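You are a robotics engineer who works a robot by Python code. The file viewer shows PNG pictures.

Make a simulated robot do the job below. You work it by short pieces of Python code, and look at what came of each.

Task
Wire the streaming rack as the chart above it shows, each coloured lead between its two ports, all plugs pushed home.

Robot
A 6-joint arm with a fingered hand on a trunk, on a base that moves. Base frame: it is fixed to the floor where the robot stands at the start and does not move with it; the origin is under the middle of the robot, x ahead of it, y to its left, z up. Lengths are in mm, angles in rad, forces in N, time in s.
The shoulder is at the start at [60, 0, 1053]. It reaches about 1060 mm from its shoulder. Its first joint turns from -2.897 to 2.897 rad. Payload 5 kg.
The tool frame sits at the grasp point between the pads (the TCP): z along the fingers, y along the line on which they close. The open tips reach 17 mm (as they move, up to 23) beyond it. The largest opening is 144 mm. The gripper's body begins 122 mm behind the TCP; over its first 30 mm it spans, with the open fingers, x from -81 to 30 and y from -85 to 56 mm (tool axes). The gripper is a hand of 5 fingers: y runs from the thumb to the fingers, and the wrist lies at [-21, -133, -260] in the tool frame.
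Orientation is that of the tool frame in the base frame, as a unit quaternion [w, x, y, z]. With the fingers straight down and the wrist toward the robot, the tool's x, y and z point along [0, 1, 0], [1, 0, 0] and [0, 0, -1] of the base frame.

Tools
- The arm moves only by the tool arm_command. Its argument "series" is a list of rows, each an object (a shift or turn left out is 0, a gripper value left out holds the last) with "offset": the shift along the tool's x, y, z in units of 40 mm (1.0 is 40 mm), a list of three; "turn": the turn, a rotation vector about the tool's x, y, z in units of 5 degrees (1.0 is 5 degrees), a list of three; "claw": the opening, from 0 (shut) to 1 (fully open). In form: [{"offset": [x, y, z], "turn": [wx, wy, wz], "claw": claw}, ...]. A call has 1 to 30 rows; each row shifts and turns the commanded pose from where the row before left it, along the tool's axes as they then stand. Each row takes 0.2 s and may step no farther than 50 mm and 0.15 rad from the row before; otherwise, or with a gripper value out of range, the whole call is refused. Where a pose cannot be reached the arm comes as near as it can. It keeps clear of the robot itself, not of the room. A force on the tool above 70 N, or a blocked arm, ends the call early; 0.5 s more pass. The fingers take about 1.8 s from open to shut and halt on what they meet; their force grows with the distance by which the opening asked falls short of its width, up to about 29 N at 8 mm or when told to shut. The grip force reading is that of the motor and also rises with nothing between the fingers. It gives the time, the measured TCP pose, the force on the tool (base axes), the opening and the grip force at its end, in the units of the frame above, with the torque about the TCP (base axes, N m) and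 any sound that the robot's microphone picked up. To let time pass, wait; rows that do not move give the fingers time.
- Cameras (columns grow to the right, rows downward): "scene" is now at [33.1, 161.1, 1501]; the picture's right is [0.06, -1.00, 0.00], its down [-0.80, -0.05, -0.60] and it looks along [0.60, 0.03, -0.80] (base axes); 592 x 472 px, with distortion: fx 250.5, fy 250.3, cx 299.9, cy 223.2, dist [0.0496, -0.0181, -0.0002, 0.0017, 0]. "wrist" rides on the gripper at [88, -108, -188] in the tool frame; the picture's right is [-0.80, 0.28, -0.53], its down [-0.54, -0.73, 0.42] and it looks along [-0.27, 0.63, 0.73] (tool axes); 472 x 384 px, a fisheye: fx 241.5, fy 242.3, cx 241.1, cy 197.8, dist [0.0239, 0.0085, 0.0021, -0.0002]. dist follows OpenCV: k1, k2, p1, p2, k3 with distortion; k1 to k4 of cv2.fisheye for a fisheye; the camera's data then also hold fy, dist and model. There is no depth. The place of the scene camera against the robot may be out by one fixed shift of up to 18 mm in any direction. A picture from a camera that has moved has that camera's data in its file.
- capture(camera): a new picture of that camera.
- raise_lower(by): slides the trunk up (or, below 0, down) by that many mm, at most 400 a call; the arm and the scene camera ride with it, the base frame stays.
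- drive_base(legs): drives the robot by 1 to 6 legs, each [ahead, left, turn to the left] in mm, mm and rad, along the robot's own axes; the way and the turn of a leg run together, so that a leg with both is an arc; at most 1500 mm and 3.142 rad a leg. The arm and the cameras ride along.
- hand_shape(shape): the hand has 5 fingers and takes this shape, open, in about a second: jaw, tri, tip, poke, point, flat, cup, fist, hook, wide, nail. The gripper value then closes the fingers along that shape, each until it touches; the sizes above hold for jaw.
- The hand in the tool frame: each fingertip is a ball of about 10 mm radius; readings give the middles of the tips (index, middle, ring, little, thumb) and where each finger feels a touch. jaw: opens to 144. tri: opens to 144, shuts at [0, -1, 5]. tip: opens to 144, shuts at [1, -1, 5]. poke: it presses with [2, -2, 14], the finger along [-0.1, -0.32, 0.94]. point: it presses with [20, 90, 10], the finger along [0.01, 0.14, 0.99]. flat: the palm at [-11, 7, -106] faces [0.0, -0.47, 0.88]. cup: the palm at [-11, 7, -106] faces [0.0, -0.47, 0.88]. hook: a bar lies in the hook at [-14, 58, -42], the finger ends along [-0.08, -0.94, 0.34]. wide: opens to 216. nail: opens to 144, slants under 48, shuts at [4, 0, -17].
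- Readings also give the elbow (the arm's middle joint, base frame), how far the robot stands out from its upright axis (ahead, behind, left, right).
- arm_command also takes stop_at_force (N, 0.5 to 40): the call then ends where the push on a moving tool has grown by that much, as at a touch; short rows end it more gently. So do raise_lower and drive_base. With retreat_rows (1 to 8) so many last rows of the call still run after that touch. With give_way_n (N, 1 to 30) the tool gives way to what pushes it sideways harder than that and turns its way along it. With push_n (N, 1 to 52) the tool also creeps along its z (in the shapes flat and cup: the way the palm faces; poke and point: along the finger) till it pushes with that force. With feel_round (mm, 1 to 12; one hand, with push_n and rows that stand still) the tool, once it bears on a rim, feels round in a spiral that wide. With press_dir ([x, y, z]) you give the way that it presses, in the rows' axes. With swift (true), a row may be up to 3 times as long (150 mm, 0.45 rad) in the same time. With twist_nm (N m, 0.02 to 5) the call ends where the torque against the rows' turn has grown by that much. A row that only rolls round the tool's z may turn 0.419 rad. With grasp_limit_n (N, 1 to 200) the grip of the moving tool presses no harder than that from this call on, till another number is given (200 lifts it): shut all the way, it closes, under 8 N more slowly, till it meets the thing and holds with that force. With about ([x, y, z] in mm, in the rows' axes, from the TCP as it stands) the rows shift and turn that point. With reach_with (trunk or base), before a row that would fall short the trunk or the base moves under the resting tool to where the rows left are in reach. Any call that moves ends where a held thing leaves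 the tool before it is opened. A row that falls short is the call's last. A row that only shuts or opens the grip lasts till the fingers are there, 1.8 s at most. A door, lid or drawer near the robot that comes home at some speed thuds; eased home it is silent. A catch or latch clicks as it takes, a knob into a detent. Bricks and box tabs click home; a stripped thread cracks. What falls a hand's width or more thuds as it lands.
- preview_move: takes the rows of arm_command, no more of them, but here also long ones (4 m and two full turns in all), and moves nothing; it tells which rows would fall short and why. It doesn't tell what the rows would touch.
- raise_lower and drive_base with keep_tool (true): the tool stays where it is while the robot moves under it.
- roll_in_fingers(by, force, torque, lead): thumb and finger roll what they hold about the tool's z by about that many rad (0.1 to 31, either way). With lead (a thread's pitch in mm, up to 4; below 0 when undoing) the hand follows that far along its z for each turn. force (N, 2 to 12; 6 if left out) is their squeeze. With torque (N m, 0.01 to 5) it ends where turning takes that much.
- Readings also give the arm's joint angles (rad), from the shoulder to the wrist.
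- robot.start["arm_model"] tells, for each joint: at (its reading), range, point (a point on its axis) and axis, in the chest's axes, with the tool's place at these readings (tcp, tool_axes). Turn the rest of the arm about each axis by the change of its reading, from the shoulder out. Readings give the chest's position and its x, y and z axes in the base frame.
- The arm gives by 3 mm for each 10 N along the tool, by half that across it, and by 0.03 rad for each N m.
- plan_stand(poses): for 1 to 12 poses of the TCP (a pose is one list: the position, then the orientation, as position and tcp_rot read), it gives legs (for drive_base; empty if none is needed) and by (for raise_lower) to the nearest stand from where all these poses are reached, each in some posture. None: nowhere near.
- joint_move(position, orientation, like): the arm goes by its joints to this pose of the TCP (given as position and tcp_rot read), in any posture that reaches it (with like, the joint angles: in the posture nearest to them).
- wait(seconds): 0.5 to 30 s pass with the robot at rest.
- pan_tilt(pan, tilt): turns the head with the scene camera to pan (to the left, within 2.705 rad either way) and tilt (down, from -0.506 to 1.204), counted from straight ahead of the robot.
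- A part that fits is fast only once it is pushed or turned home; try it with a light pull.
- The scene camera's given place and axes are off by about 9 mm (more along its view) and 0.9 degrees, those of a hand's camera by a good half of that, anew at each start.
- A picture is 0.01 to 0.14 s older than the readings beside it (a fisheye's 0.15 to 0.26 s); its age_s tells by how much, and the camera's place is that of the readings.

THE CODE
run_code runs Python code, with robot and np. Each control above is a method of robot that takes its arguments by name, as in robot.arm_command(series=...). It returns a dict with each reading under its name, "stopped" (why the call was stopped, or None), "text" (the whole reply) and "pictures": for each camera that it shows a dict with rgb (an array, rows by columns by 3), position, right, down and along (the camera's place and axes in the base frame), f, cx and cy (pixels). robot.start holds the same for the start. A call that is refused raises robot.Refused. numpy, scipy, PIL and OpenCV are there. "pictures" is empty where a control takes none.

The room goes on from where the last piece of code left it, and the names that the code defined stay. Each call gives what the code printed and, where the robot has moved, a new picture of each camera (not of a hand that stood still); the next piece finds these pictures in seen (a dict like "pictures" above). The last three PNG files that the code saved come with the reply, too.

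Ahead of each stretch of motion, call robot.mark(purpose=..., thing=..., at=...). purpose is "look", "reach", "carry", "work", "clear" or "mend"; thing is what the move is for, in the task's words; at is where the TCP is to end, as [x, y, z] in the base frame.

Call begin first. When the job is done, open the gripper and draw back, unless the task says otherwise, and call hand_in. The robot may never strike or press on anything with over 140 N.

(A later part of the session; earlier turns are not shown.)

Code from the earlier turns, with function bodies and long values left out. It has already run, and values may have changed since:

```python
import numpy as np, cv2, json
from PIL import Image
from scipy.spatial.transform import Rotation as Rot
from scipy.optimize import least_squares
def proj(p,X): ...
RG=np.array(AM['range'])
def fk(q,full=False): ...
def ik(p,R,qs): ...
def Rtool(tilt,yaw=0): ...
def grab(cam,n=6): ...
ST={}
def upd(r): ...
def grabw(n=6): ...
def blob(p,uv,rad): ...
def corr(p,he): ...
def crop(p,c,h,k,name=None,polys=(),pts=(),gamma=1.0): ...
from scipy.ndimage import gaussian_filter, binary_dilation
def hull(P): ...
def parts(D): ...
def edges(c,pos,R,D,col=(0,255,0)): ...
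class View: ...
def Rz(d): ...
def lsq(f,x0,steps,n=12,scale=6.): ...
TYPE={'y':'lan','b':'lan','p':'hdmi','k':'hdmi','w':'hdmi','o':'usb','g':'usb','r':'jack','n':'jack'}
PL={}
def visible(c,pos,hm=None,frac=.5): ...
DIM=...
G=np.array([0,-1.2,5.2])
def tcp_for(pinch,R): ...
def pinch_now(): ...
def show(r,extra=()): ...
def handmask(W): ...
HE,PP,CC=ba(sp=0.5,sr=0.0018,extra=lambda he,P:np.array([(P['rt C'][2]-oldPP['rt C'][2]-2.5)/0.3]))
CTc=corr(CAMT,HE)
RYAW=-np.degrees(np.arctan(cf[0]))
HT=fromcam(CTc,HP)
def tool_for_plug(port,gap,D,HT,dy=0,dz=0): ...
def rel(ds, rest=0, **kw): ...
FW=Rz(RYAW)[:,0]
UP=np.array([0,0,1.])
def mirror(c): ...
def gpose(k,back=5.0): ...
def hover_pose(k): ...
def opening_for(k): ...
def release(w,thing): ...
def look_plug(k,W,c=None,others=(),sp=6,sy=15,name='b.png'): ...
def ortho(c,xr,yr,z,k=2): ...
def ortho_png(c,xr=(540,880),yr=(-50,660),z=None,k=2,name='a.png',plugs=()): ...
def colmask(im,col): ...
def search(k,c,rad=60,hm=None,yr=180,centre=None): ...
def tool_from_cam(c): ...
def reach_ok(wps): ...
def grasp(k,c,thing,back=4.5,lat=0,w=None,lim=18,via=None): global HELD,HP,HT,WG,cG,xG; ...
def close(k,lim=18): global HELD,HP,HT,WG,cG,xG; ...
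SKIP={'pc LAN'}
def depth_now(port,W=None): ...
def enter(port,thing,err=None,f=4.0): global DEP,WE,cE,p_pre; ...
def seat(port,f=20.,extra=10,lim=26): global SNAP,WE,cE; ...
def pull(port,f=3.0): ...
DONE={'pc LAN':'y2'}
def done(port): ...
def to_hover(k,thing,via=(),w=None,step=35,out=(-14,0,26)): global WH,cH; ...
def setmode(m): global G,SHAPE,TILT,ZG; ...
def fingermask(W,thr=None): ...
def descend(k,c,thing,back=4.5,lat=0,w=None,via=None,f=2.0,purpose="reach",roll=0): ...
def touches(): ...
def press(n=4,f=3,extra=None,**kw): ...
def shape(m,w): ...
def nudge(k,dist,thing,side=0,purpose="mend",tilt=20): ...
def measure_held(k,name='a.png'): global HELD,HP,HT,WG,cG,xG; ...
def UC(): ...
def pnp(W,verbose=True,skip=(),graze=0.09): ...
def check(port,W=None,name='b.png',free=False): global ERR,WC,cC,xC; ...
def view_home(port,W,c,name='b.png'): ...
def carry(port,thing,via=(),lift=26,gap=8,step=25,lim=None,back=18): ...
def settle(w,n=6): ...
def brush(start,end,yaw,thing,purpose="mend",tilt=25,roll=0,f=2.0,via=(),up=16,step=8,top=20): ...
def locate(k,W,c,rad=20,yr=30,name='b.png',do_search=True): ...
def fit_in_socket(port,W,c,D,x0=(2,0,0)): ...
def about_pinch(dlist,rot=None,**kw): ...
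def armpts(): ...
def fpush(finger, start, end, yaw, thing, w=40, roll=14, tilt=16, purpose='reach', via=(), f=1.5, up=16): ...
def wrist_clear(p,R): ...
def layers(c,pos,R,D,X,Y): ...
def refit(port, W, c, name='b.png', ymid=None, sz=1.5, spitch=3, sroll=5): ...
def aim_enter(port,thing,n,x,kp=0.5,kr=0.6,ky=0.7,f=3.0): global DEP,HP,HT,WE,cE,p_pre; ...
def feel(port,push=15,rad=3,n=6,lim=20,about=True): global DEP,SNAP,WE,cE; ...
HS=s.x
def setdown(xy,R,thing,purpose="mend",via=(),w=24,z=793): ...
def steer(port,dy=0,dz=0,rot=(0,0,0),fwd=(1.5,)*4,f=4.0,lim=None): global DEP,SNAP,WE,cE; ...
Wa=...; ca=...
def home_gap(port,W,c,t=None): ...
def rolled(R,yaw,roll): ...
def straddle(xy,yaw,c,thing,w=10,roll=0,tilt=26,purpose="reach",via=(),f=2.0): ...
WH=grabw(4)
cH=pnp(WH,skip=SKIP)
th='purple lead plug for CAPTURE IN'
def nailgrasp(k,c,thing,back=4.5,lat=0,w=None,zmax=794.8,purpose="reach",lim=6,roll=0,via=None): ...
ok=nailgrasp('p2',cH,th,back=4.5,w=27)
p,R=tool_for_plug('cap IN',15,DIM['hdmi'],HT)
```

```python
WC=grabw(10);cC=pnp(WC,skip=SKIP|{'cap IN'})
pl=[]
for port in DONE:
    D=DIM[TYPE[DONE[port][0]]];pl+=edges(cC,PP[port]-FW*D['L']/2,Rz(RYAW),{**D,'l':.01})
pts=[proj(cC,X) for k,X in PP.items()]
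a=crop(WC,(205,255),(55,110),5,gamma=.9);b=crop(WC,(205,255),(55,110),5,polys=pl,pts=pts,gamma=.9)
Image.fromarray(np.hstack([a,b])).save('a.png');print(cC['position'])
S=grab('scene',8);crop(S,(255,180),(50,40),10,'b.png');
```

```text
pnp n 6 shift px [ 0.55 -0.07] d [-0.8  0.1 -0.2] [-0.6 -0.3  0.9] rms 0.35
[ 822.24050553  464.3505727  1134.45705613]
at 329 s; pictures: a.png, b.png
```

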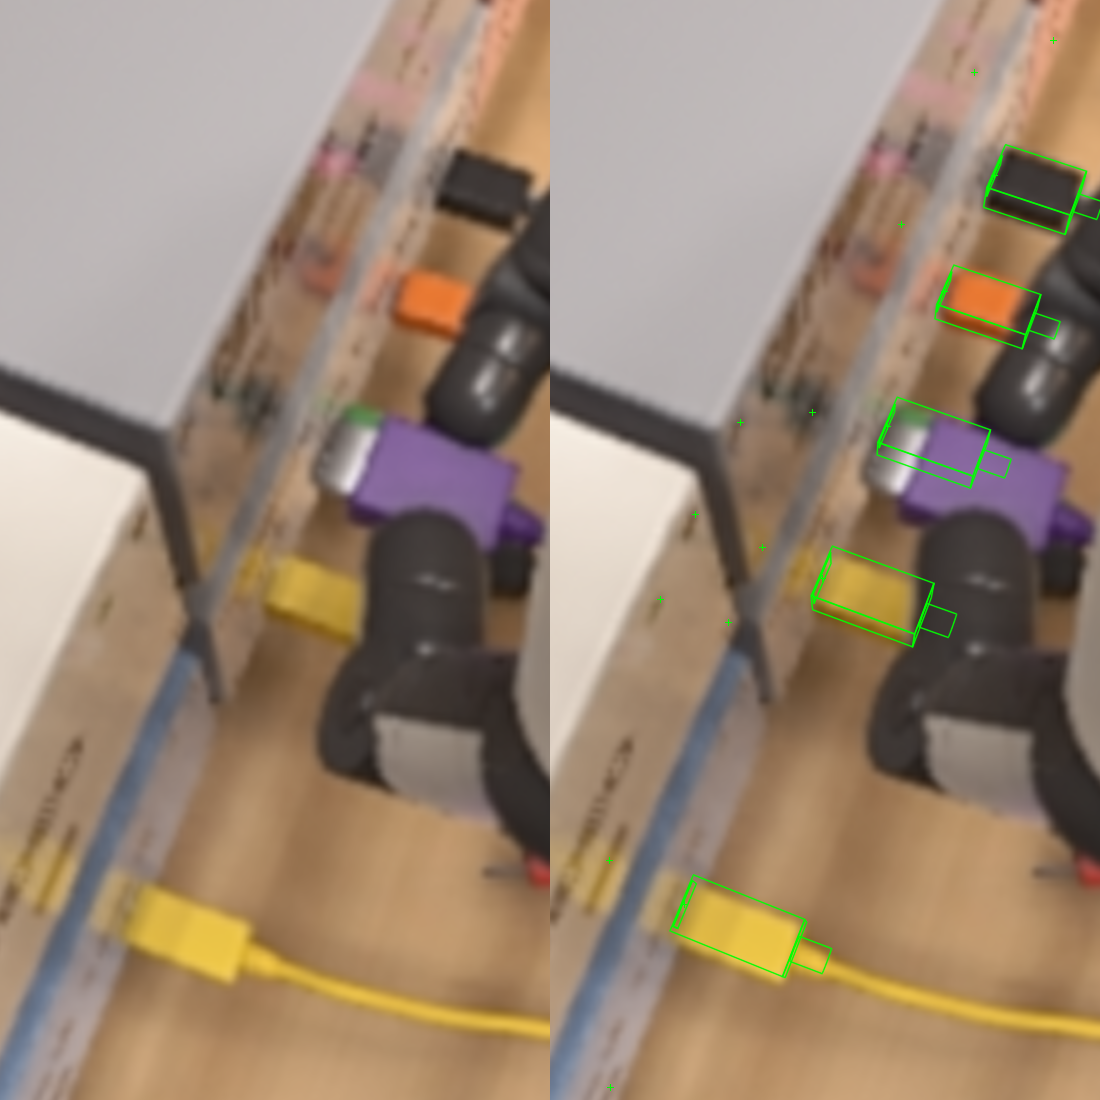

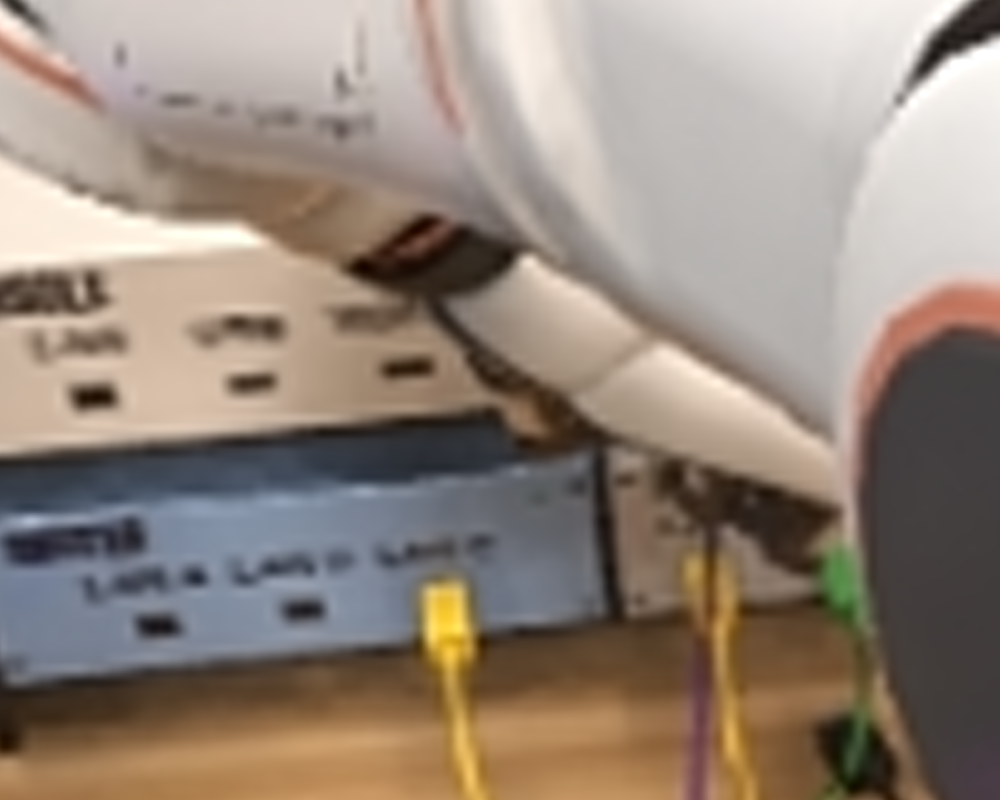

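```python
def plug_obs(W,c,hm,ports=None,verbose=False):
    out=[]
    for port in (DONE if ports is None else ports):
        D={**DIM[TYPE[DONE[port][0]]],'l':0.3};X=PP[port]-FW*(D['L']/2+GAP.get(port,0.));u0=proj(c,X)
        if min(u0[0],u0[1],471-u0[0],383-u0[1])<20 or np.linalg.norm(c['position']-X)>450: continue
        pts=[proj(c,X+FW*a) for a in (-12,-4,4,12)]
        if sum(hm[int(round(u[1])),int(round(u[0]))] for u in pts)>1: continue
        d=X-c['position'];d/=np.linalg.norm(d);e1=FW-d*(FW@d);e1/=np.linalg.norm(e1);e2=np.cross(d,e1);x=np.zeros(2)
        try:
            for rd in range(2):
                v=View(c,X+x[0]*e1+x[1]*e2,Rz(RYAW),D,hm,m=3)
                x,r,_=lsq(lambda x:np.r_[v.res(X+x[0]*e1+x[1]*e2,Rz(RYAW),D),np.repeat(x/3*2.4,25)],x,[.12,.12],8)
        except Exception as ex: continue
        u=proj(c,X+x[0]*e1+x[1]*e2);e=np.sqrt(np.mean(r[:-50]**2))
        if verbose: print('  ',port,(u-u0).round(2),'rms %.1f'%e)
        if e<13 and np.linalg.norm(u-u0)<4: out.append((port,X,u,u-u0,None))
    return out
GAP={'pc UB':1.8}
def heldmask(W):
    m=handmask(W).copy()
    if HELD in PL and ST['r']['grasp_force']>3.8:
        D=DIM[TYPE[HELD[0]]];k=np.zeros(m.shape,np.uint8)
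        for kind,P in parts(D): cv2.fillConvexPoly(k,hull(proj(CTc,HT[0]+P@HT[1].T)).round().astype(np.int32),1)
        m|=binary_dilation(k>0,iterations=3)
    return m
def pnp(W,verbose=True,skip=(),graze=0.09):
    c=corr(W,HE);hm0=heldmask(W);hm=binary_dilation(hm0,iterations=6);obs=[]
    for k,X in PP.items():
        if k in skip or k in('mx A','mx PH','mx B') or not visible(c,X,hm): continue
        d=c['position']-X;dist=np.linalg.norm(d)
        if dist>520 or -(d@FW)/dist<graze: continue
        u0=proj(c,X)
        if min(u0[0],u0[1],471-u0[0],383-u0[1])<12: continue
        u=blob(c,u0+[.4,.6],3 if (k[0:2] in('s ','le') or 'AUD' in k) else max(4,2000/dist))
        if np.linalg.norm(u-u0)<3.5: obs.append((k,X,u,u-u0,-(d@FW)/dist))
    good=[o for o in obs if o[4]>.27]
    if len(good)<5: obs+=plug_obs(W,c,hm0,verbose=verbose=='v')
    if verbose=='v': print([(o[0],o[3].round(1).tolist(),None if o[4] is None else round(o[4],2)) for o in obs])
    if len(obs)>=3:
        md=np.median([o[3] for o in obs],0);obs=[o for o in obs if np.linalg.norm(o[3]-md)<1.3]
    if len(obs)<3:
        if verbose: print('pnp: too few')
        return corr(W,HE+np.array([-.2,-.6,0,0,-.001,0]))
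    X=np.array([o[1] for o in obs]);U=np.array([o[2] for o in obs]);sg=np.array([0.3 if o[4] is None else 0.15 if o[4]>.27 else 0.4 for o in obs])[:,None]
    s=least_squares(lambda x:np.r_[((proj(corr(W,HE+x),X)-U)/sg).ravel(),x[:3]/0.7,x[3:]/0.002],np.zeros(6),loss='soft_l1',x_scale=[1,1,1,.003,.003,.003])
    if verbose: print('pnp n',len(obs),'shift px',md.round(2),'d',s.x[:3].round(1),(s.x[3:]*1e3).round(1),'rms',(np.sqrt(np.mean((proj(corr(W,HE+s.x),X)-U)**2))).round(2))
    return corr(W,HE+s.x)
print('calibration on a good view');plug_obs(Wa,ca,handmask(Wa),verbose=True)
cC=pnp(WC,'v',skip=SKIP|{'cap IN'})
n,x=refit('cap IN',WC,cC,name='a.png');n,x=refit('cap IN',WC,cC,name='b.png',spitch=10,sz=3)
```

```text
calibration on a good view
   pc UB [ 0.56 -1.3 ] rms 7.0
   pc VID [-0.14 -0.29] rms 8.2
   pc UA [ 0.13 -0.12] rms 5.6
   pc LAN [1.84 1.16] rms 5.3
   rt C [0.97 1.3 ] rms 5.6
   pc UB [0.91 0.36] rms 4.8
   pc VID [0.5  0.26] rms 5.4
[('sel A', [0.2, 0.1], np.float64(0.12)), ('sel B', [0.5, -0.6], np.float64(0.11)), ('cap OUT', [0.2, 0.6], np.float64(0.14)), ('cap AUD', [0.8, -0.6], np.float64(0.16)), ('led cap', [1.0, -0.3], np.float64(0.15)), ('con VID', [1.3, -0.2], np.float64(0.22)), ('led con', [0.3, 1.6], np.float64(0.26)), ('con USB', [0.6, 1.8], np.float64(0.21)), ('pc LAN', [1.8, 1.2], None), ('rt C', [1.0, 1.3], None), ('pc UB', [0.9, 0.4], None), ('pc VID', [0.5, 0.3], None)]
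pnp n 9 shift px [0.67 0.31] d [-0.8  0.1  0.2] [ 0.8 -0.6  1.5] rms 0.43
refit nose [-13.1   2.2  -1.2] ypr [0.3 6.1 1.5] centre shift [ 0.9  0.1 -1.4] rms 6.4 lat 0.6
refit nose [-13.2   3.1   2.6] ypr [ 0.1 16.7  3.1] centre shift [ 1.6  1.  -1.7] rms 6.2 lat -0.3
at 329 s; pictures: a.png, b.png
```

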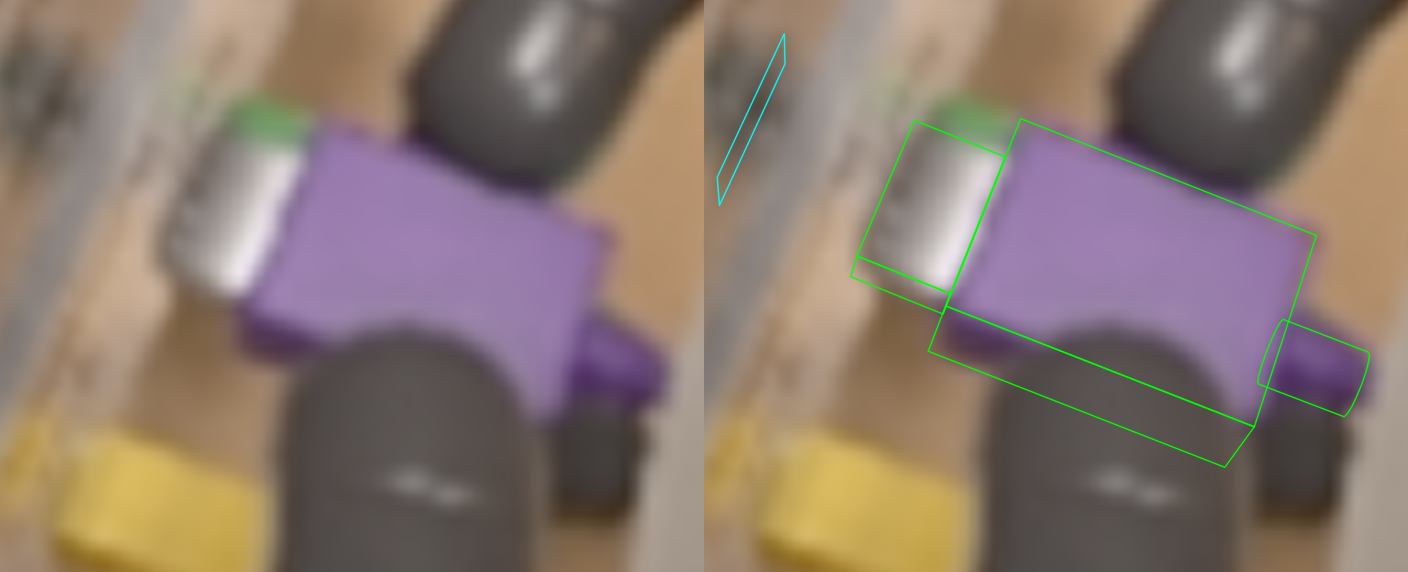

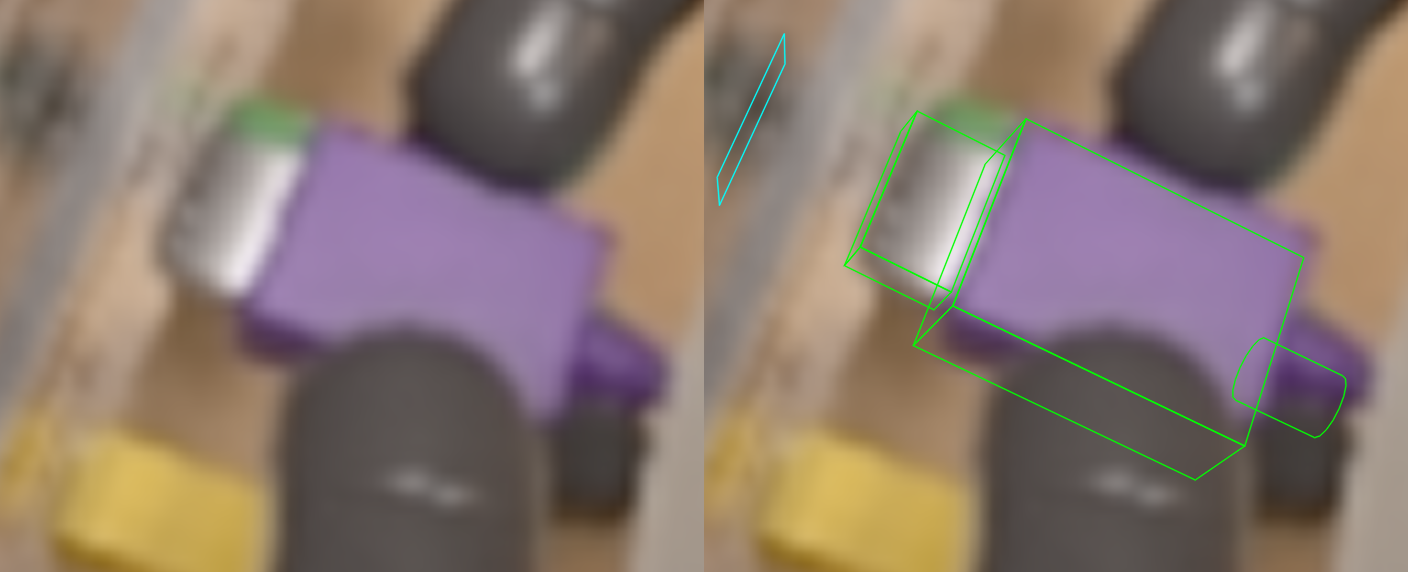

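```python
DEP,_,_=depth_now('cap IN',WC);print(DEP.round(1))
robot.mark(purpose="work", thing='purple lead plug into CAPTURE IN', at=(ST['p']+FW*22).round().tolist())
steer('cap IN',dy=-DEP[1],dz=-DEP[2],fwd=(3,3,2.5,2,0.01,0.01,0.01),f=4,lim=12)
```

```text
[-13.9   2.1  -2.2]
t 330.5 pinch [840.1 367.7 936. ] tilt 25.7 yaw 1.9 roll -4.0 F [-0.1, -0.4, -0.4] open 14.8 gf 5.5 tips [3.5, 17.1, -16.1] [3.8, -20.2, -17.9] stop None
    mean force: [0.04, 0.57, -0.07]
    torque: [0.02, -0.04, 0.0]
    touch: [[2.9, 9.1, -13.2], -, -, -, [3.3, -11.1, -14.8]]
nose [-3.4 -0.1  0.4] snap False
at 331 s; pictures: scene, wrist, b.png
```

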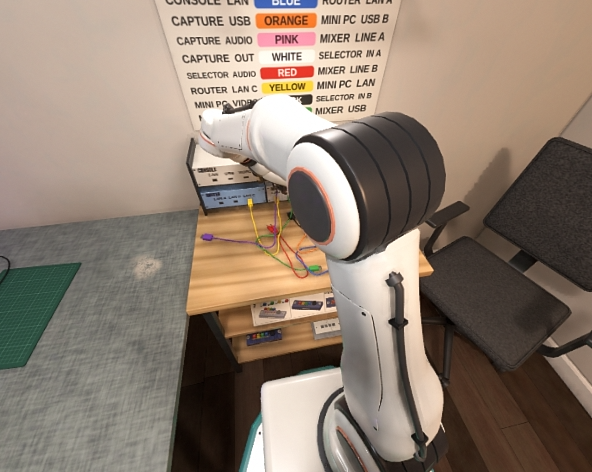

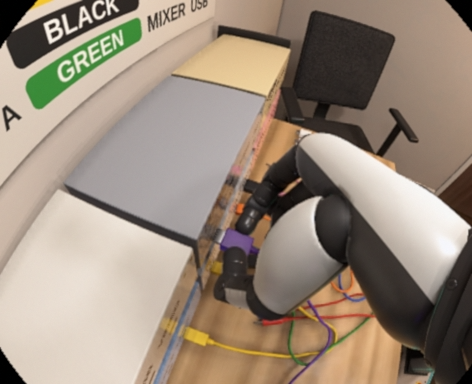

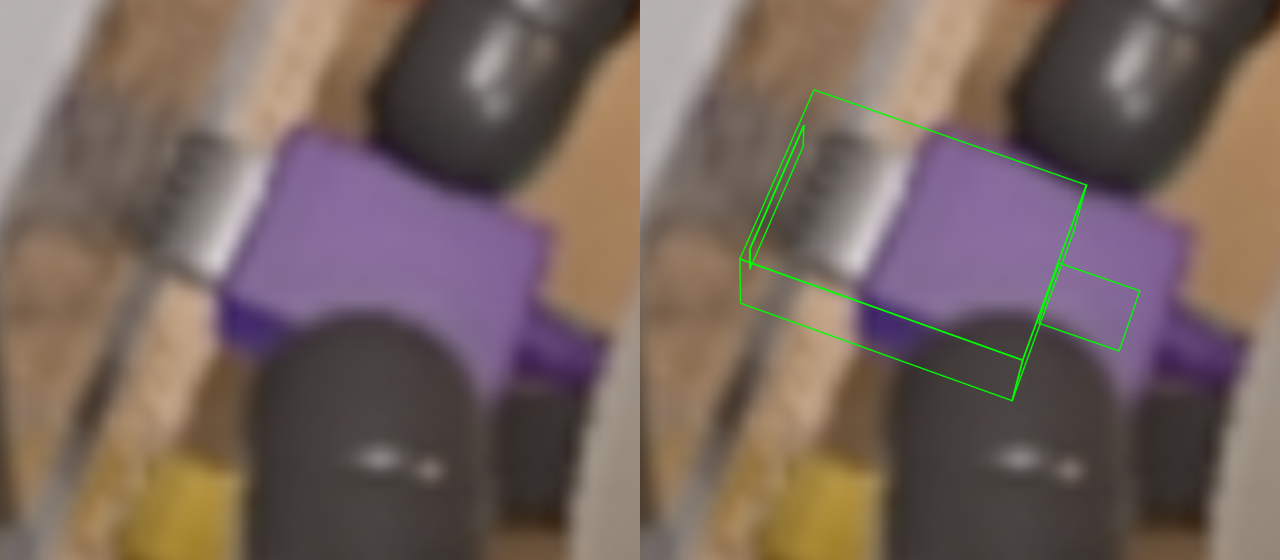

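```python
steer('cap IN',dy=0.0,dz=-0.2,fwd=(1.5,)*7,f=4.5);touches()
```

```text
t 331.9 pinch [842.6 365.9 936.6] tilt 25.7 yaw 1.9 roll -4.0 F [-1.1, 0.8, -0.5] open 14.7 gf 9.0 tips [3.5, 17.1, -16.1] [3.9, -19.0, -18.7] stop stopped in row 5: the force on the tool changed by as much as was asked; the commanded pose now lies on the row's line, as far along as the tool got
    torque: [0.03, 0.02, -0.03]
    touch: [[2.7, 9.2, -13.3], -, -, -, [1.8, -11.0, -15.7]]
    stopped in row 5: the force on the tool changed by as much as was asked; the commanded pose now lies on the row's line, as far along as the tool got
nose [-0.  -0.8  0.5] snap False
   index [844.3 356.7 932.2]
   thumb [841.8 376.6 935.4]
at 332 s; pictures: scene, wrist, b.png
```

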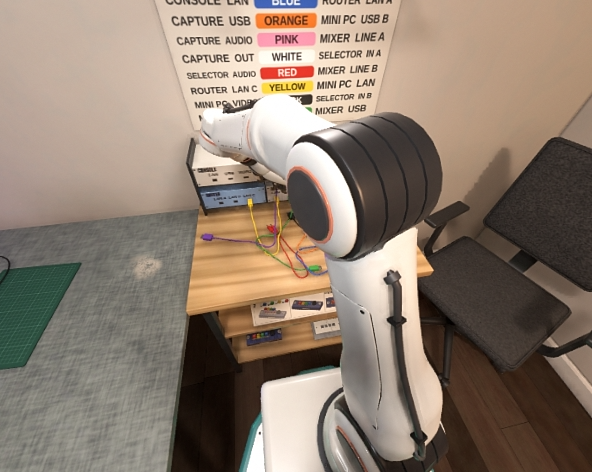

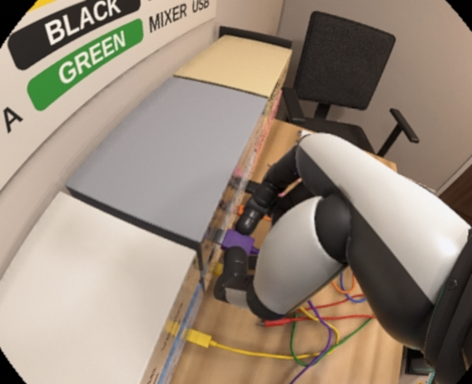

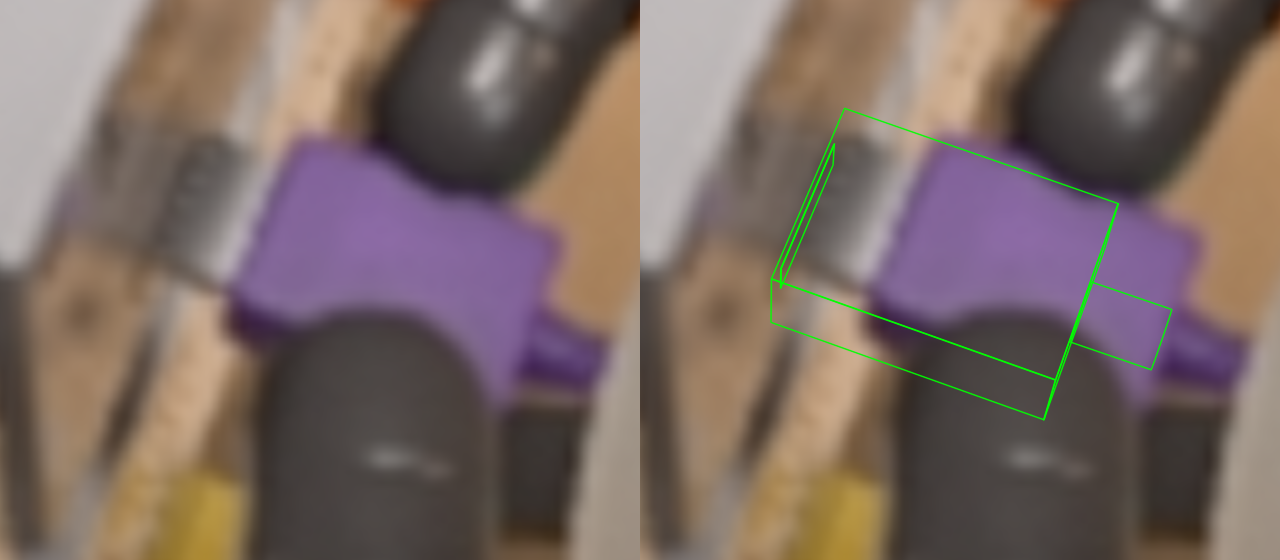

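```python
steer('cap IN',dy=1.1,dz=-0.6,fwd=(-1.0,0.01,1.3,1.3,1.3,1.3,1.3,1.3),f=4.5,lim=16);touches()
```

```text
t 333.7 pinch [844.1 367.6 936.1] tilt 25.7 yaw 1.9 roll -4.0 F [0.9, 1.0, 0.9] open 13.6 gf 13.3 tips [4.1, 16.8, -16.0] [3.9, -19.0, -18.7] stop stopped in row 6: the force on the tool changed by as much as was asked; the commanded pose now lies on the row's line, as far along as the tool got
    torque: [-0.04, 0.03, 0.01]
    touch: [[1.8, 9.1, -12.4], -, -, -, [1.6, -11.0, -14.3]]
    stopped in row 6: the force on the tool changed by as much as was asked; the commanded pose now lies on the row's line, as far along as the tool got
nose [1.2 0.8 0.6] snap False
   index [845.4 358.6 930.5]
   thumb [843.7 378.5 933.5]
at 334 s; pictures: scene, wrist, b.png
```

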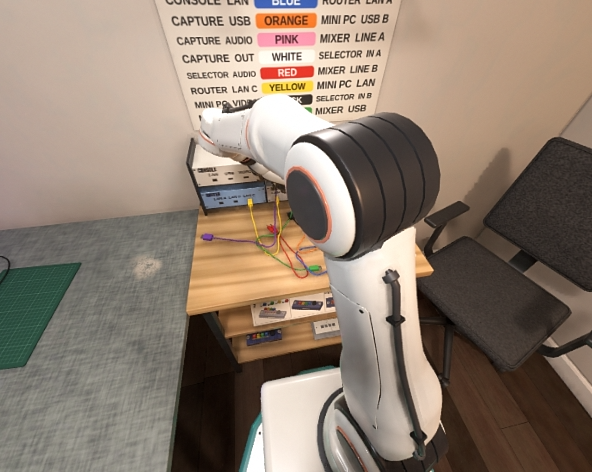

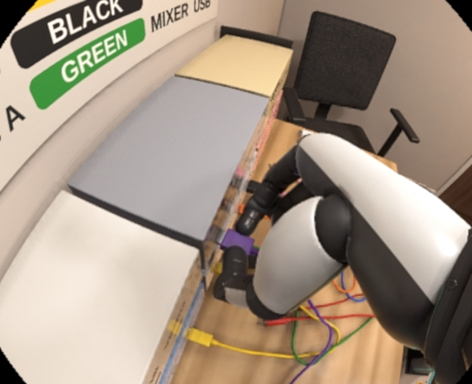

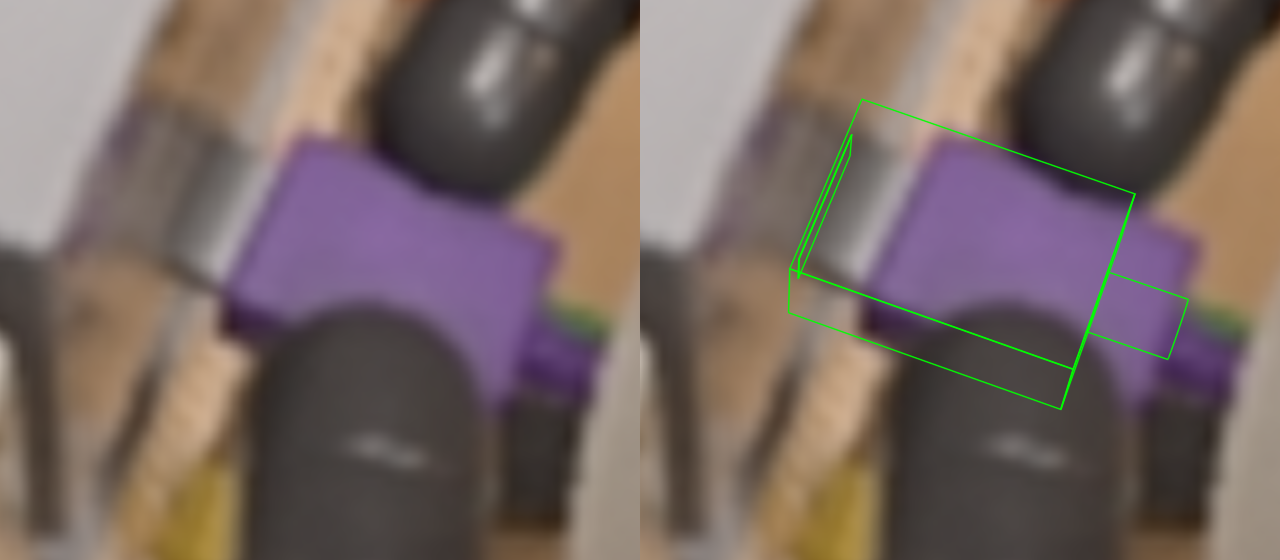

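```python
steer('cap IN',dy=0,dz=0,fwd=(1.8,)*9,f=18,lim=22);touches()
```

```text
t 335.8 pinch [854.2 366.3 936.7] tilt 25.9 yaw 1.5 roll -4.0 F [-16.3, 1.3, 2.9] open 14.6 gf 22.3 tips [4.1, 16.8, -16.0] [2.0, -18.0, -19.1] stop None
    torque: [0.0, -0.16, -0.06]
    touch: [[0.6, 9.9, -12.3], -, -, -, [0.8, -10.7, -14.8]]
    heard: snap
nose [11.4  0.5  3.6] snap True
   index [854.5 356.5 930.4]
   thumb [853.  376.9 934.2]
at 336 s; pictures: scene, wrist, b.png
```

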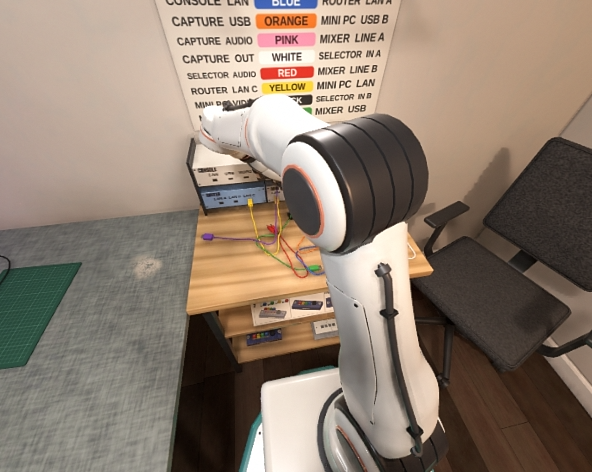

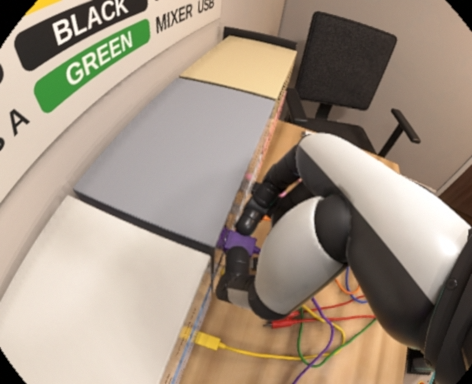

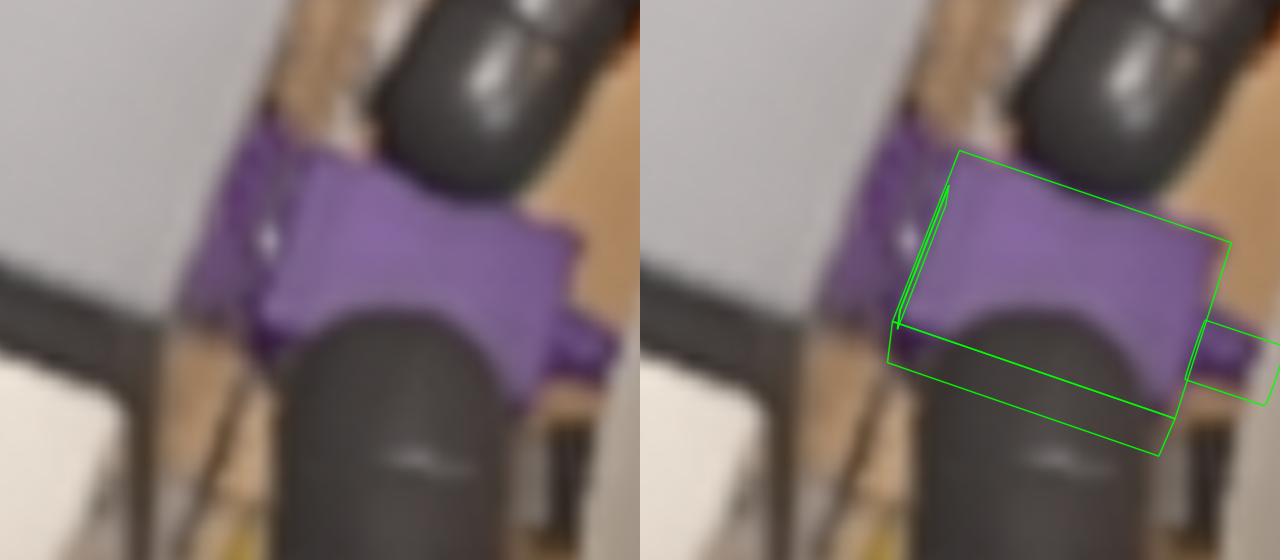

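```python
def tug(port,f=2.5):
    F=-np.array(ST['r']['contact_force'])@FW;d=(max(F,0)+f)/2.35;n=int(np.ceil(d/2.8))
    a=pinch_now();r=rel([-FW*d/n]*n,rest=2);back=(a-pinch_now())@FW;print('went back %.1f of %.1f'%(back,d));return back
tug('cap IN')
S=grab('scene',8);cS=corr(S,HS);search('p1',cS,rad=50,yr=180)
ortho_png(cS,xr=(530,880),yr=(200,660),k=2.4,name='a.png',plugs=['p1']);
```

```text
t 336.8 pinch [852.  366.5 937. ] tilt 25.8 yaw 2.0 roll -4.0 F [-0.5, 2.6, 3.1] open 13.8 gf 22.4 tips [4.1, 16.8, -16.0] [3.8, -19.0, -18.0] stop None
    mean force: [-0.62, 2.07, 3.14]
    touch: [[0.8, 9.3, -12.2], -, -, -, [2.3, -11.0, -14.0]]
went back 2.2 of 8.0
search p1 score 0.72 [760.5 602.   70.4]
at 337 s; pictures: scene, wrist, a.png
```

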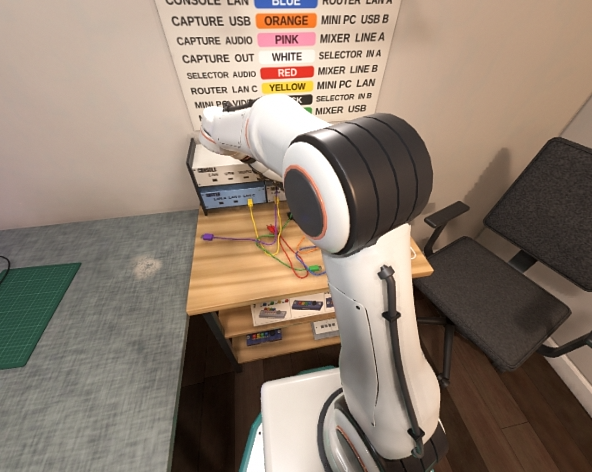

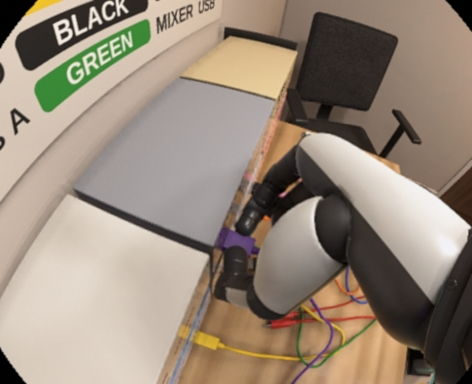

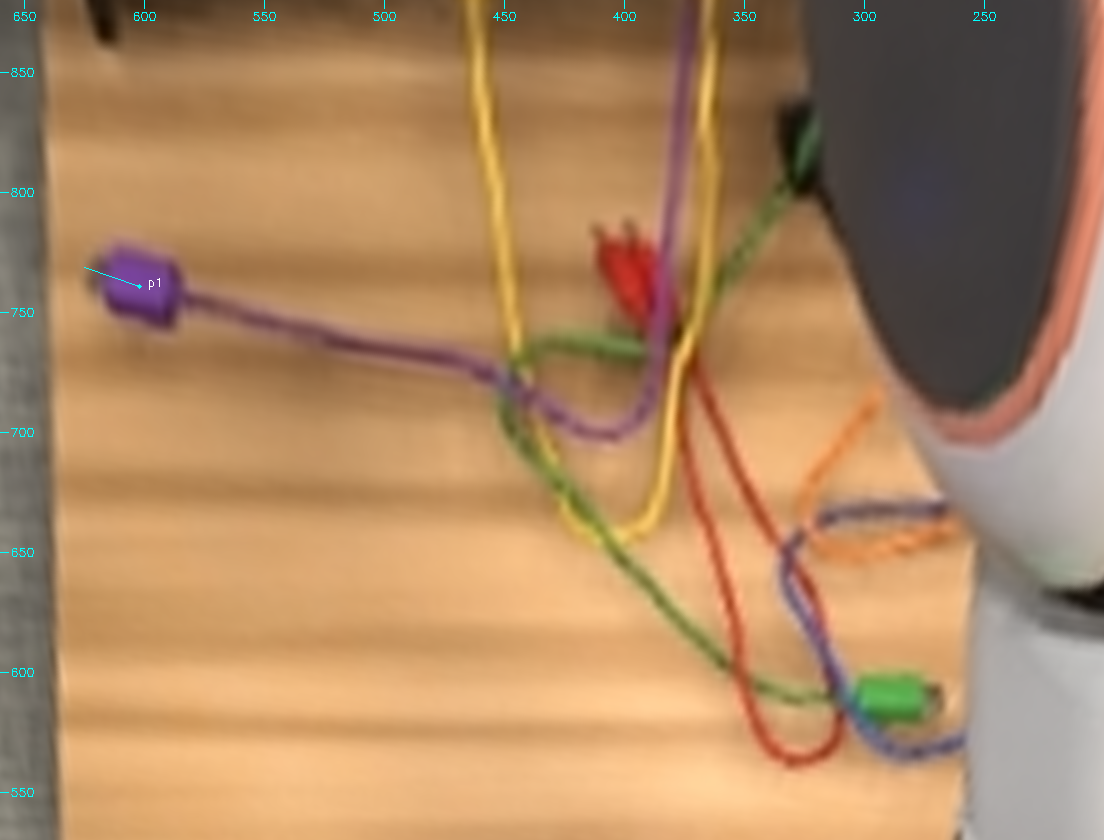

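```python
r=rel([-FW*1.3-UP*0.4],rest=2)
def let_go(port,w,thing,up=1.2):
    robot.mark(purpose="clear", thing=thing, at=(ST['p']+[-25,0,25]).round().tolist())
    R=ST['R'];r=upd(robot.arm_command(series=[{'claw':w/144,'offset':(R.T@[0,0,up]/40).tolist()},{},{}],grasp_limit_n=10));show(r)
if ST['r']['mean force'][0]>0.8:
    done('cap IN');let_go('cap IN',25,'purple lead plug in CAPTURE IN',up=0.5)
    PL['p1']['yaw']=74.;R=ST['R'].copy()
    p,Rh=hover_pose('p1');print(wrist_clear(p,Rh))
    to_hover('p1','purple lead plug for CONSOLE VIDEO',via=[(ST['p']+[-6,0,12],R),(ST['p']+[-35,15,22],R),(tcp_for([765,520,900],Rtool(26,50)),Rtool(26,50))],w=27,out=None)
    locate('p1',WH,cH,rad=15,yr=24);print(home_gap('cap IN',WH,cH))
```

```text
t 337.5 pinch [852.4 366.4 936.5] tilt 25.7 yaw 2.0 roll -4.0 F [1.7, 1.2, 1.9] open 13.7 gf 21.7 tips [4.1, 16.8, -16.0] [3.8, -19.0, -18.0] stop None
    mean force: [2.17, 0.72, 2.01]
    touch: [[1.5, 9.1, -11.1], -, -, -, [1.8, -11.7, -14.1]]
t 339.4 pinch [850.6 368.2 936.2] tilt 25.7 yaw 1.8 roll -3.9 F [1.0, 0.5, 0.1] open 24.3 gf 0.2 tips [2.8, 22.9, -14.7] [4.4, -22.7, -18.1] stop None
    mean force: [0.18, -0.04, -0.07]
280
ik err 0.0 margins [2.55 1.59 0.74 2.28 1.99 1.28] end [-0.31  0.45  0.    1.71  0.58  0.87 -1.72]
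t 343.1 pinch [751.9 579.1 816. ] tilt 26.2 yaw 74.0 roll 0.2 F [0.1, 0.1, -0.4] open 25.9 gf 0.1 tips [2.9, 24.3, -14.8] [3.2, -25.4, -18.3] stop None
    mean force: [0.27, -0.1, -0.09]
pnp n 8 shift px [1.32 0.1 ] d [ 0.3 -1.1  2.2] [-0.4 -1.1 -0.9] rms 0.06
search p1 score 0.74 [762.5 601.   74. ]
p1 [760.5 600.4 785.   75.9] moved [ 1.9  1.9 -0.   8.9] rms 3.4
(0.6, 10.2)
at 343 s; pictures: scene, wrist, b.png
```

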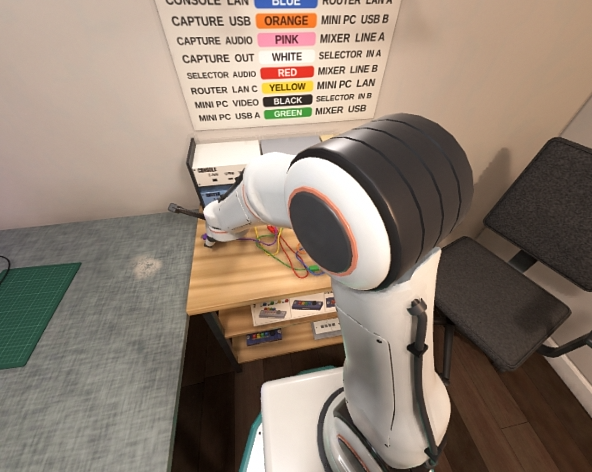

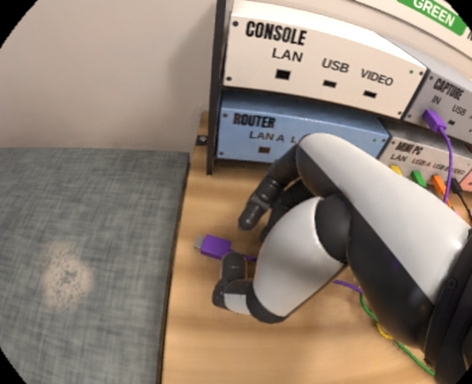

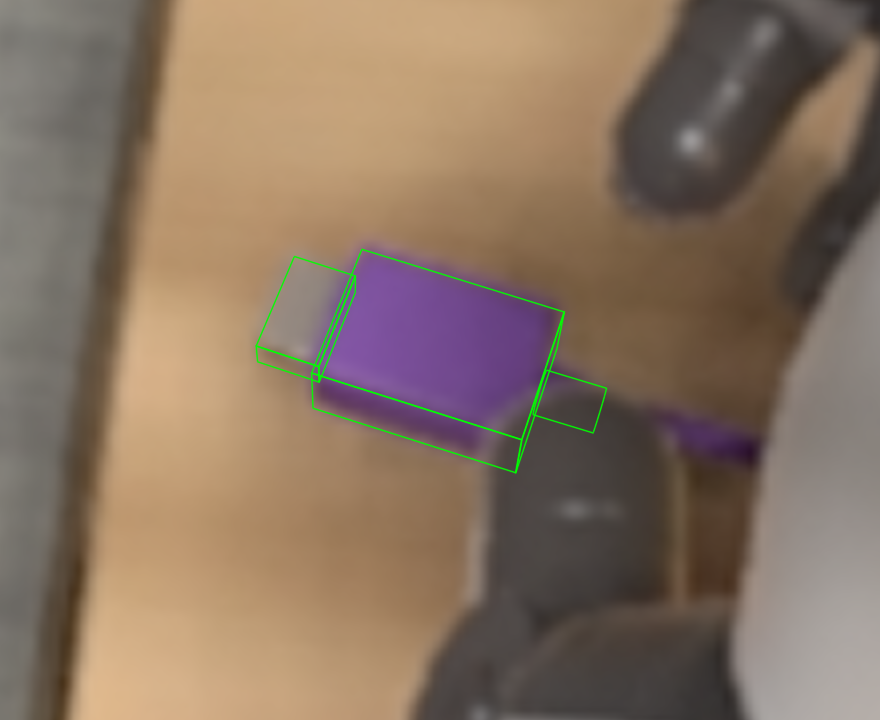

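```python
th='purple lead plug for CONSOLE VIDEO'
ok=nailgrasp('p1',cH,th,back=4.5,w=27,roll=1)
if ok and 12<ST['r']['opening']<19 and abs(HT[0][1])<3:
    p,R=tool_for_plug('con VID',14,DIM['hdmi'],HT);print(wrist_clear(p,R))
    Rm=Rot.from_rotvec(Rot.from_matrix(ST['R']@R.T).as_rotvec()*.35).as_matrix()@R
    carry('con VID',th,via=[(p+[-62,40,-35],Rm)],lift=30,gap=14,lim=12,back=16,step=30);touches()
```

```text
ik err 0.0 margins [2.53 1.53 0.92 0.78 1.99 1.15] end [-0.33  0.53  0.    1.65 -2.09 -0.88  1.85]
t 345.8 pinch [758.2 597.6 792.9] tilt 26.2 yaw 75.6 roll -1.3 F [0.2, -0.7, 1.6] open 26.2 gf 0.2 tips [3.2, 23.8, -16.0] [3.2, -25.4, -18.3] stop stopped in row 9: the force on the tool changed by as much as was asked; the commanded pose now lies on the row's line, as far along as the tool got
    touch: [[-2.6, 17.2, -7.4], -, -, -, -]
    stopped in row 9: the force on the tool changed by as much as was asked; the commanded pose now lies on the row's line, as far along as the tool got
aim [759.4 596.  791.5]
   index [774.7 592.7 781.2]
t 348.1 pinch [758.3 595.9 791.2] tilt 26.4 yaw 75.7 roll -1.2 F [1.0, -0.5, 3.9] open 15.5 gf 5.7 tips [3.9, 17.2, -16.2] [3.3, -19.7, -18.5] stop None
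    mean force: [0.15, -0.56, 3.31]
    torque: [-0.04, -0.02, -0.05]
    touch: [[2.7, 11.9, -13.9], -, -, -, [2.5, -11.3, -18.1]]
   index [770.4 594.1 787.8]
   thumb [747.5 597.9 792. ]
pnp n 6 shift px [0.57 0.06] d [ 0.4 -0.7  1.1] [-0.6 -0.6 -0.6] rms 0.05
held [759.2 600.5 785.   77.   -0.   -0. ] rms 3.3 in tool [  4.6  -2.  -10.1] yaw vs hand 1.3
224
ik err 54.7 margins [2.54 1.56 0.64 0.08 1.95 0.  ] end [-0.16  0.16  0.    1.88 -2.65 -0.41  3.  ]
Traceback (most recent call last):
  File "code139", line 6, in <module>
    carry('con VID',th,via=[(p+[-62,40,-35],Rm)],lift=30,gap=14,lim=12,back=16,step=30);touches()
    ~~~~~^^^^^^^^^^^^^^^^^^^^^^^^^^^^^^^^^^^^^^^^^^^^^^^^^^^^^^^^^^^^^^^^^^^^^^^^^^^^^^
  File "code52", line 39, in carry
    if not reach_ok(wps): raise Exception('reach')
                          ^^^^^^^^^^^^^^^^^^^^^^^^
Exception: reach
at 348 s; pictures: scene, wrist, c.png
```

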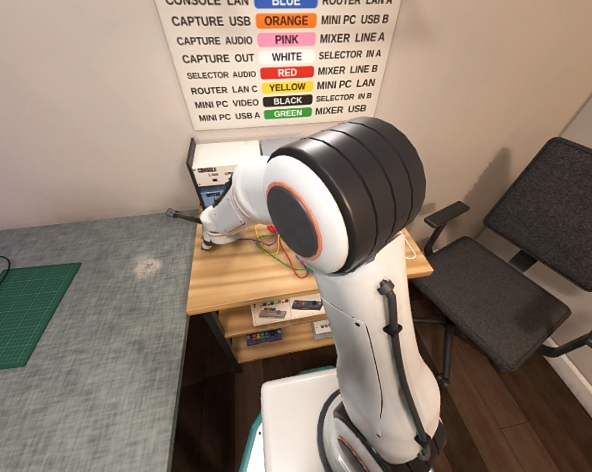

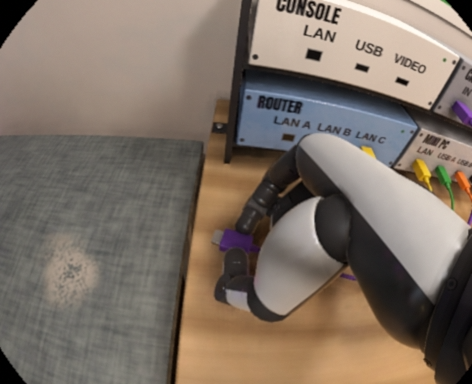

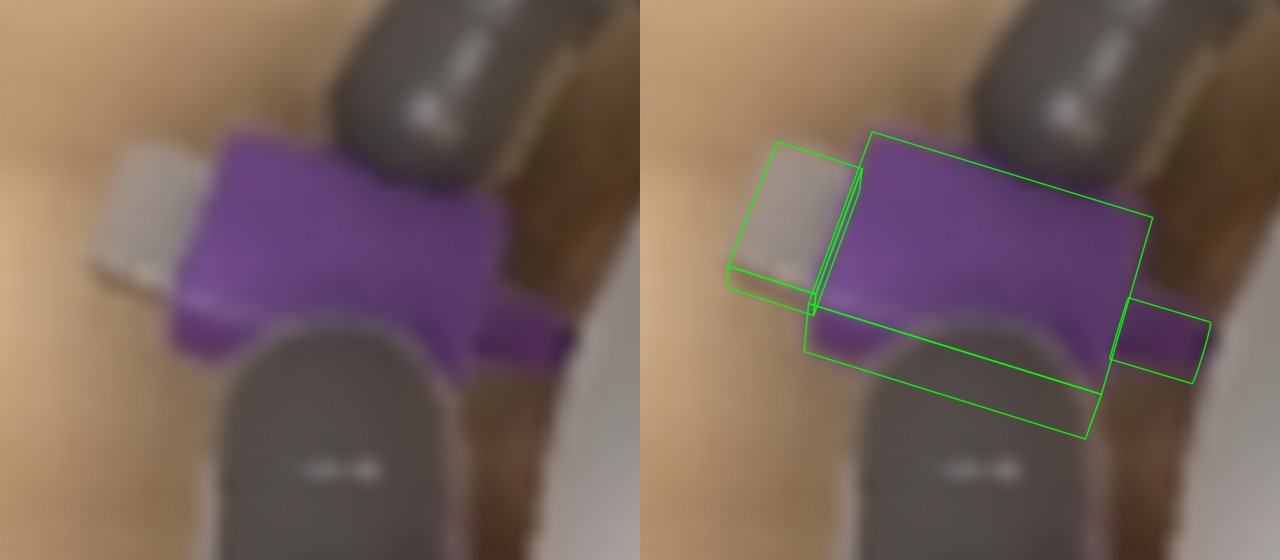

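```python
print(RG)
r=ST['r'];q0=np.array(r['joint angles']);print(q0)
def chest():
    r=ST['r'];return np.array(r['chest position']),np.array(r['chest axes']).T
def ikb(p,R,q):
    ch,A=chest();return ik(A.T@(p-ch),A.T@R,np.array(q,float))
def fkb(q):
    ch,A=chest();o=fk(q);return ch+A@o[0],A@o[1]
p,R=tool_for_plug('con VID',14,DIM['hdmi'],HT)
qa,e=ikb(ST['p']+[0,-5,35],ST['R'],q0);qb,e2=ikb(p+[-40,10,-10],R,[-0.1,0.17,0,1.78,-0.15,0.63,-0.05]);print(qa.round(2),e,qb.round(2),e2)
for s in np.linspace(0,1,11):
    q=qa+(qb-qa)*s;pp,RR=fkb(q);y=RR[:,1];yaw=np.degrees(np.arctan2(y[0],-y[1]));Q=Rz(-yaw)@RR
    print(round(s,1),(pp+RR@G).round(),'tilt %.0f yaw %.0f roll %.0f'%(np.degrees(np.arctan2(Q[0,2],-Q[2,2])),yaw,np.degrees(np.arcsin(y[2]))),q.round(2))
```

```text
[[-2.86234  2.86234]
 [-1.46608  2.05949]
 [ 0.       0.     ]
 [ 0.03491  2.56563]
 [-2.86234  2.86234]
 [-2.86234  2.86234]
 [-3.00197  3.00197]]
[-0.52   0.314  0.     2.084 -1.604  0.182  2.386]
[-1.46  1.05  0.    1.81 -1.18 -0.04  1.76] 3.0762208057697437e-13 [-1.49  0.71  0.    2.03  1.18 -1.63  1.17] 5.59896339547392e-13
0.0 [758. 591. 826.] tilt 26 yaw 76 roll -1 [-1.46  1.05  0.    1.81 -1.18 -0.04  1.76]
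0.1 [794. 613. 857.] tilt 35 yaw 69 roll 4 [-1.46  1.02  0.    1.84 -0.94 -0.2   1.7 ]
0.2 [829. 620. 890.] tilt 42 yaw 61 roll 7 [-1.47  0.98  0.    1.86 -0.71 -0.36  1.64]
0.3 [859. 613. 920.] tilt 47 yaw 52 roll 9 [-1.47  0.95  0.    1.88 -0.47 -0.52  1.58]
0.4 [883. 594. 944.] tilt 51 yaw 42 roll 9 [-1.47  0.91  0.    1.9  -0.23 -0.67  1.52]
0.5 [897. 567. 959.] tilt 52 yaw 32 roll 8 [-1.48  0.88  0.    1.92  0.   -0.83  1.46]
0.6 [899. 537. 965.] tilt 51 yaw 23 roll 7 [-1.48  0.85  0.    1.94  0.24 -0.99  1.4 ]
0.7 [888. 507. 961.] tilt 48 yaw 15 roll 5 [-1.48  0.81  0.    1.97  0.48 -1.15  1.34]
0.8 [865. 484. 951.] tilt 42 yaw 9 roll 3 [-1.49  0.78  0.    1.99  0.71 -1.31  1.28]
0.9 [831. 470. 937.] tilt 35 yaw 3 roll 1 [-1.49  0.74  0.    2.01  0.95 -1.47  1.23]
1.0 [787. 467. 923.] tilt 26 yaw -0 roll -1 [-1.49  0.71  0.    2.03  1.18 -1.63  1.17]
at 348 s; pictures: none, as the robot has not moved
```

```python
am=robot.start['arm_model'];print(type(am),am if len(str(am))<2500 else str(am)[:2500])
print(ST['r']['text'])
```

```text
<class 'dict'> {'at': [0.61977, -0.25779, 0.0, 1.90904, 0.11729, 1.15576, -1.08298], 'range': [[-2.86234, 2.86234], [-1.46608, 2.05949], [0.0, 0.0], [0.03491, 2.56563], [-2.86234, 2.86234], [-2.86234, 2.86234], [-3.00197, 3.00197]], 'point': [[59.7, 0.0, -171.4], [59.7, 0.0, 0.3], [37.6, 15.7, 102.9], [16.9, 30.4, 352.3], [126.0, -47.5, 380.8], [352.4, -209.0, 358.4], [394.5, -209.0, 302.5]], 'axis': [[0.0003, 0.0, -1.0], [0.5809, 0.814, 0.0002], [0.0, 0.0, 0.0], [0.5809, 0.814, 0.0002], [0.8114, -0.579, -0.0801], [0.912, 0.4057, 0.0611], [0.602, -0.0002, -0.7985]], 'slides': [False, False, False, False, False, False, False], 'tcp': [485.8, -187.7, 98.2], 'tool_axes': [[0.0002, 1.0, -0.0001], [1.0, -0.0002, 0.0003], [0.0003, -0.0001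, -1.0]]}
time: 348.1
position: [759.5, 600.8, 774.4]
tcp_rot: [-0.148, 0.77, 0.595, 0.174]
contact_force: [1.0, -0.5, 3.9]
mean force: [0.15, -0.56, 3.31]
torque: [-0.04, -0.02, -0.05]
opening: 15.5
grasp_force: 5.7
shape: nail
fingertips: [[3.9, 17.2, -16.2], [-11.9, -2.9, -84.3], [-36.1, -7.2, -91.9], [-51.5, -8.3, -100.0], [3.3, -19.7, -18.5]]
touch: [[2.7, 11.9, -13.9], -, -, -, [2.5, -11.3, -18.1]]
joint angles: [-0.52, 0.314, 0.0, 2.084, -1.604, 0.182, 2.386]
elbow: [334.0, 352.1, 1277.5]
joints allow a turn about the tool's z of: [0.0, 0.0]
trunk travel left (down, up): [-362.0, 228.0]
robot x, y, heading: [150.0, 273.3, 0.008]
stands out: [686.0, 319.0, 358.0, 319.0]
chest position: [149.8, 276.7, 952.9]
chest axes: [[1.0, 0.0044, -0.0007], [-0.0044, 1.0, -0.001], [0.0007, 0.001, 1.0]]
head pan, tilt: [-0.178, 0.798]
at 348 s; pictures: none, as the robot has not moved
```

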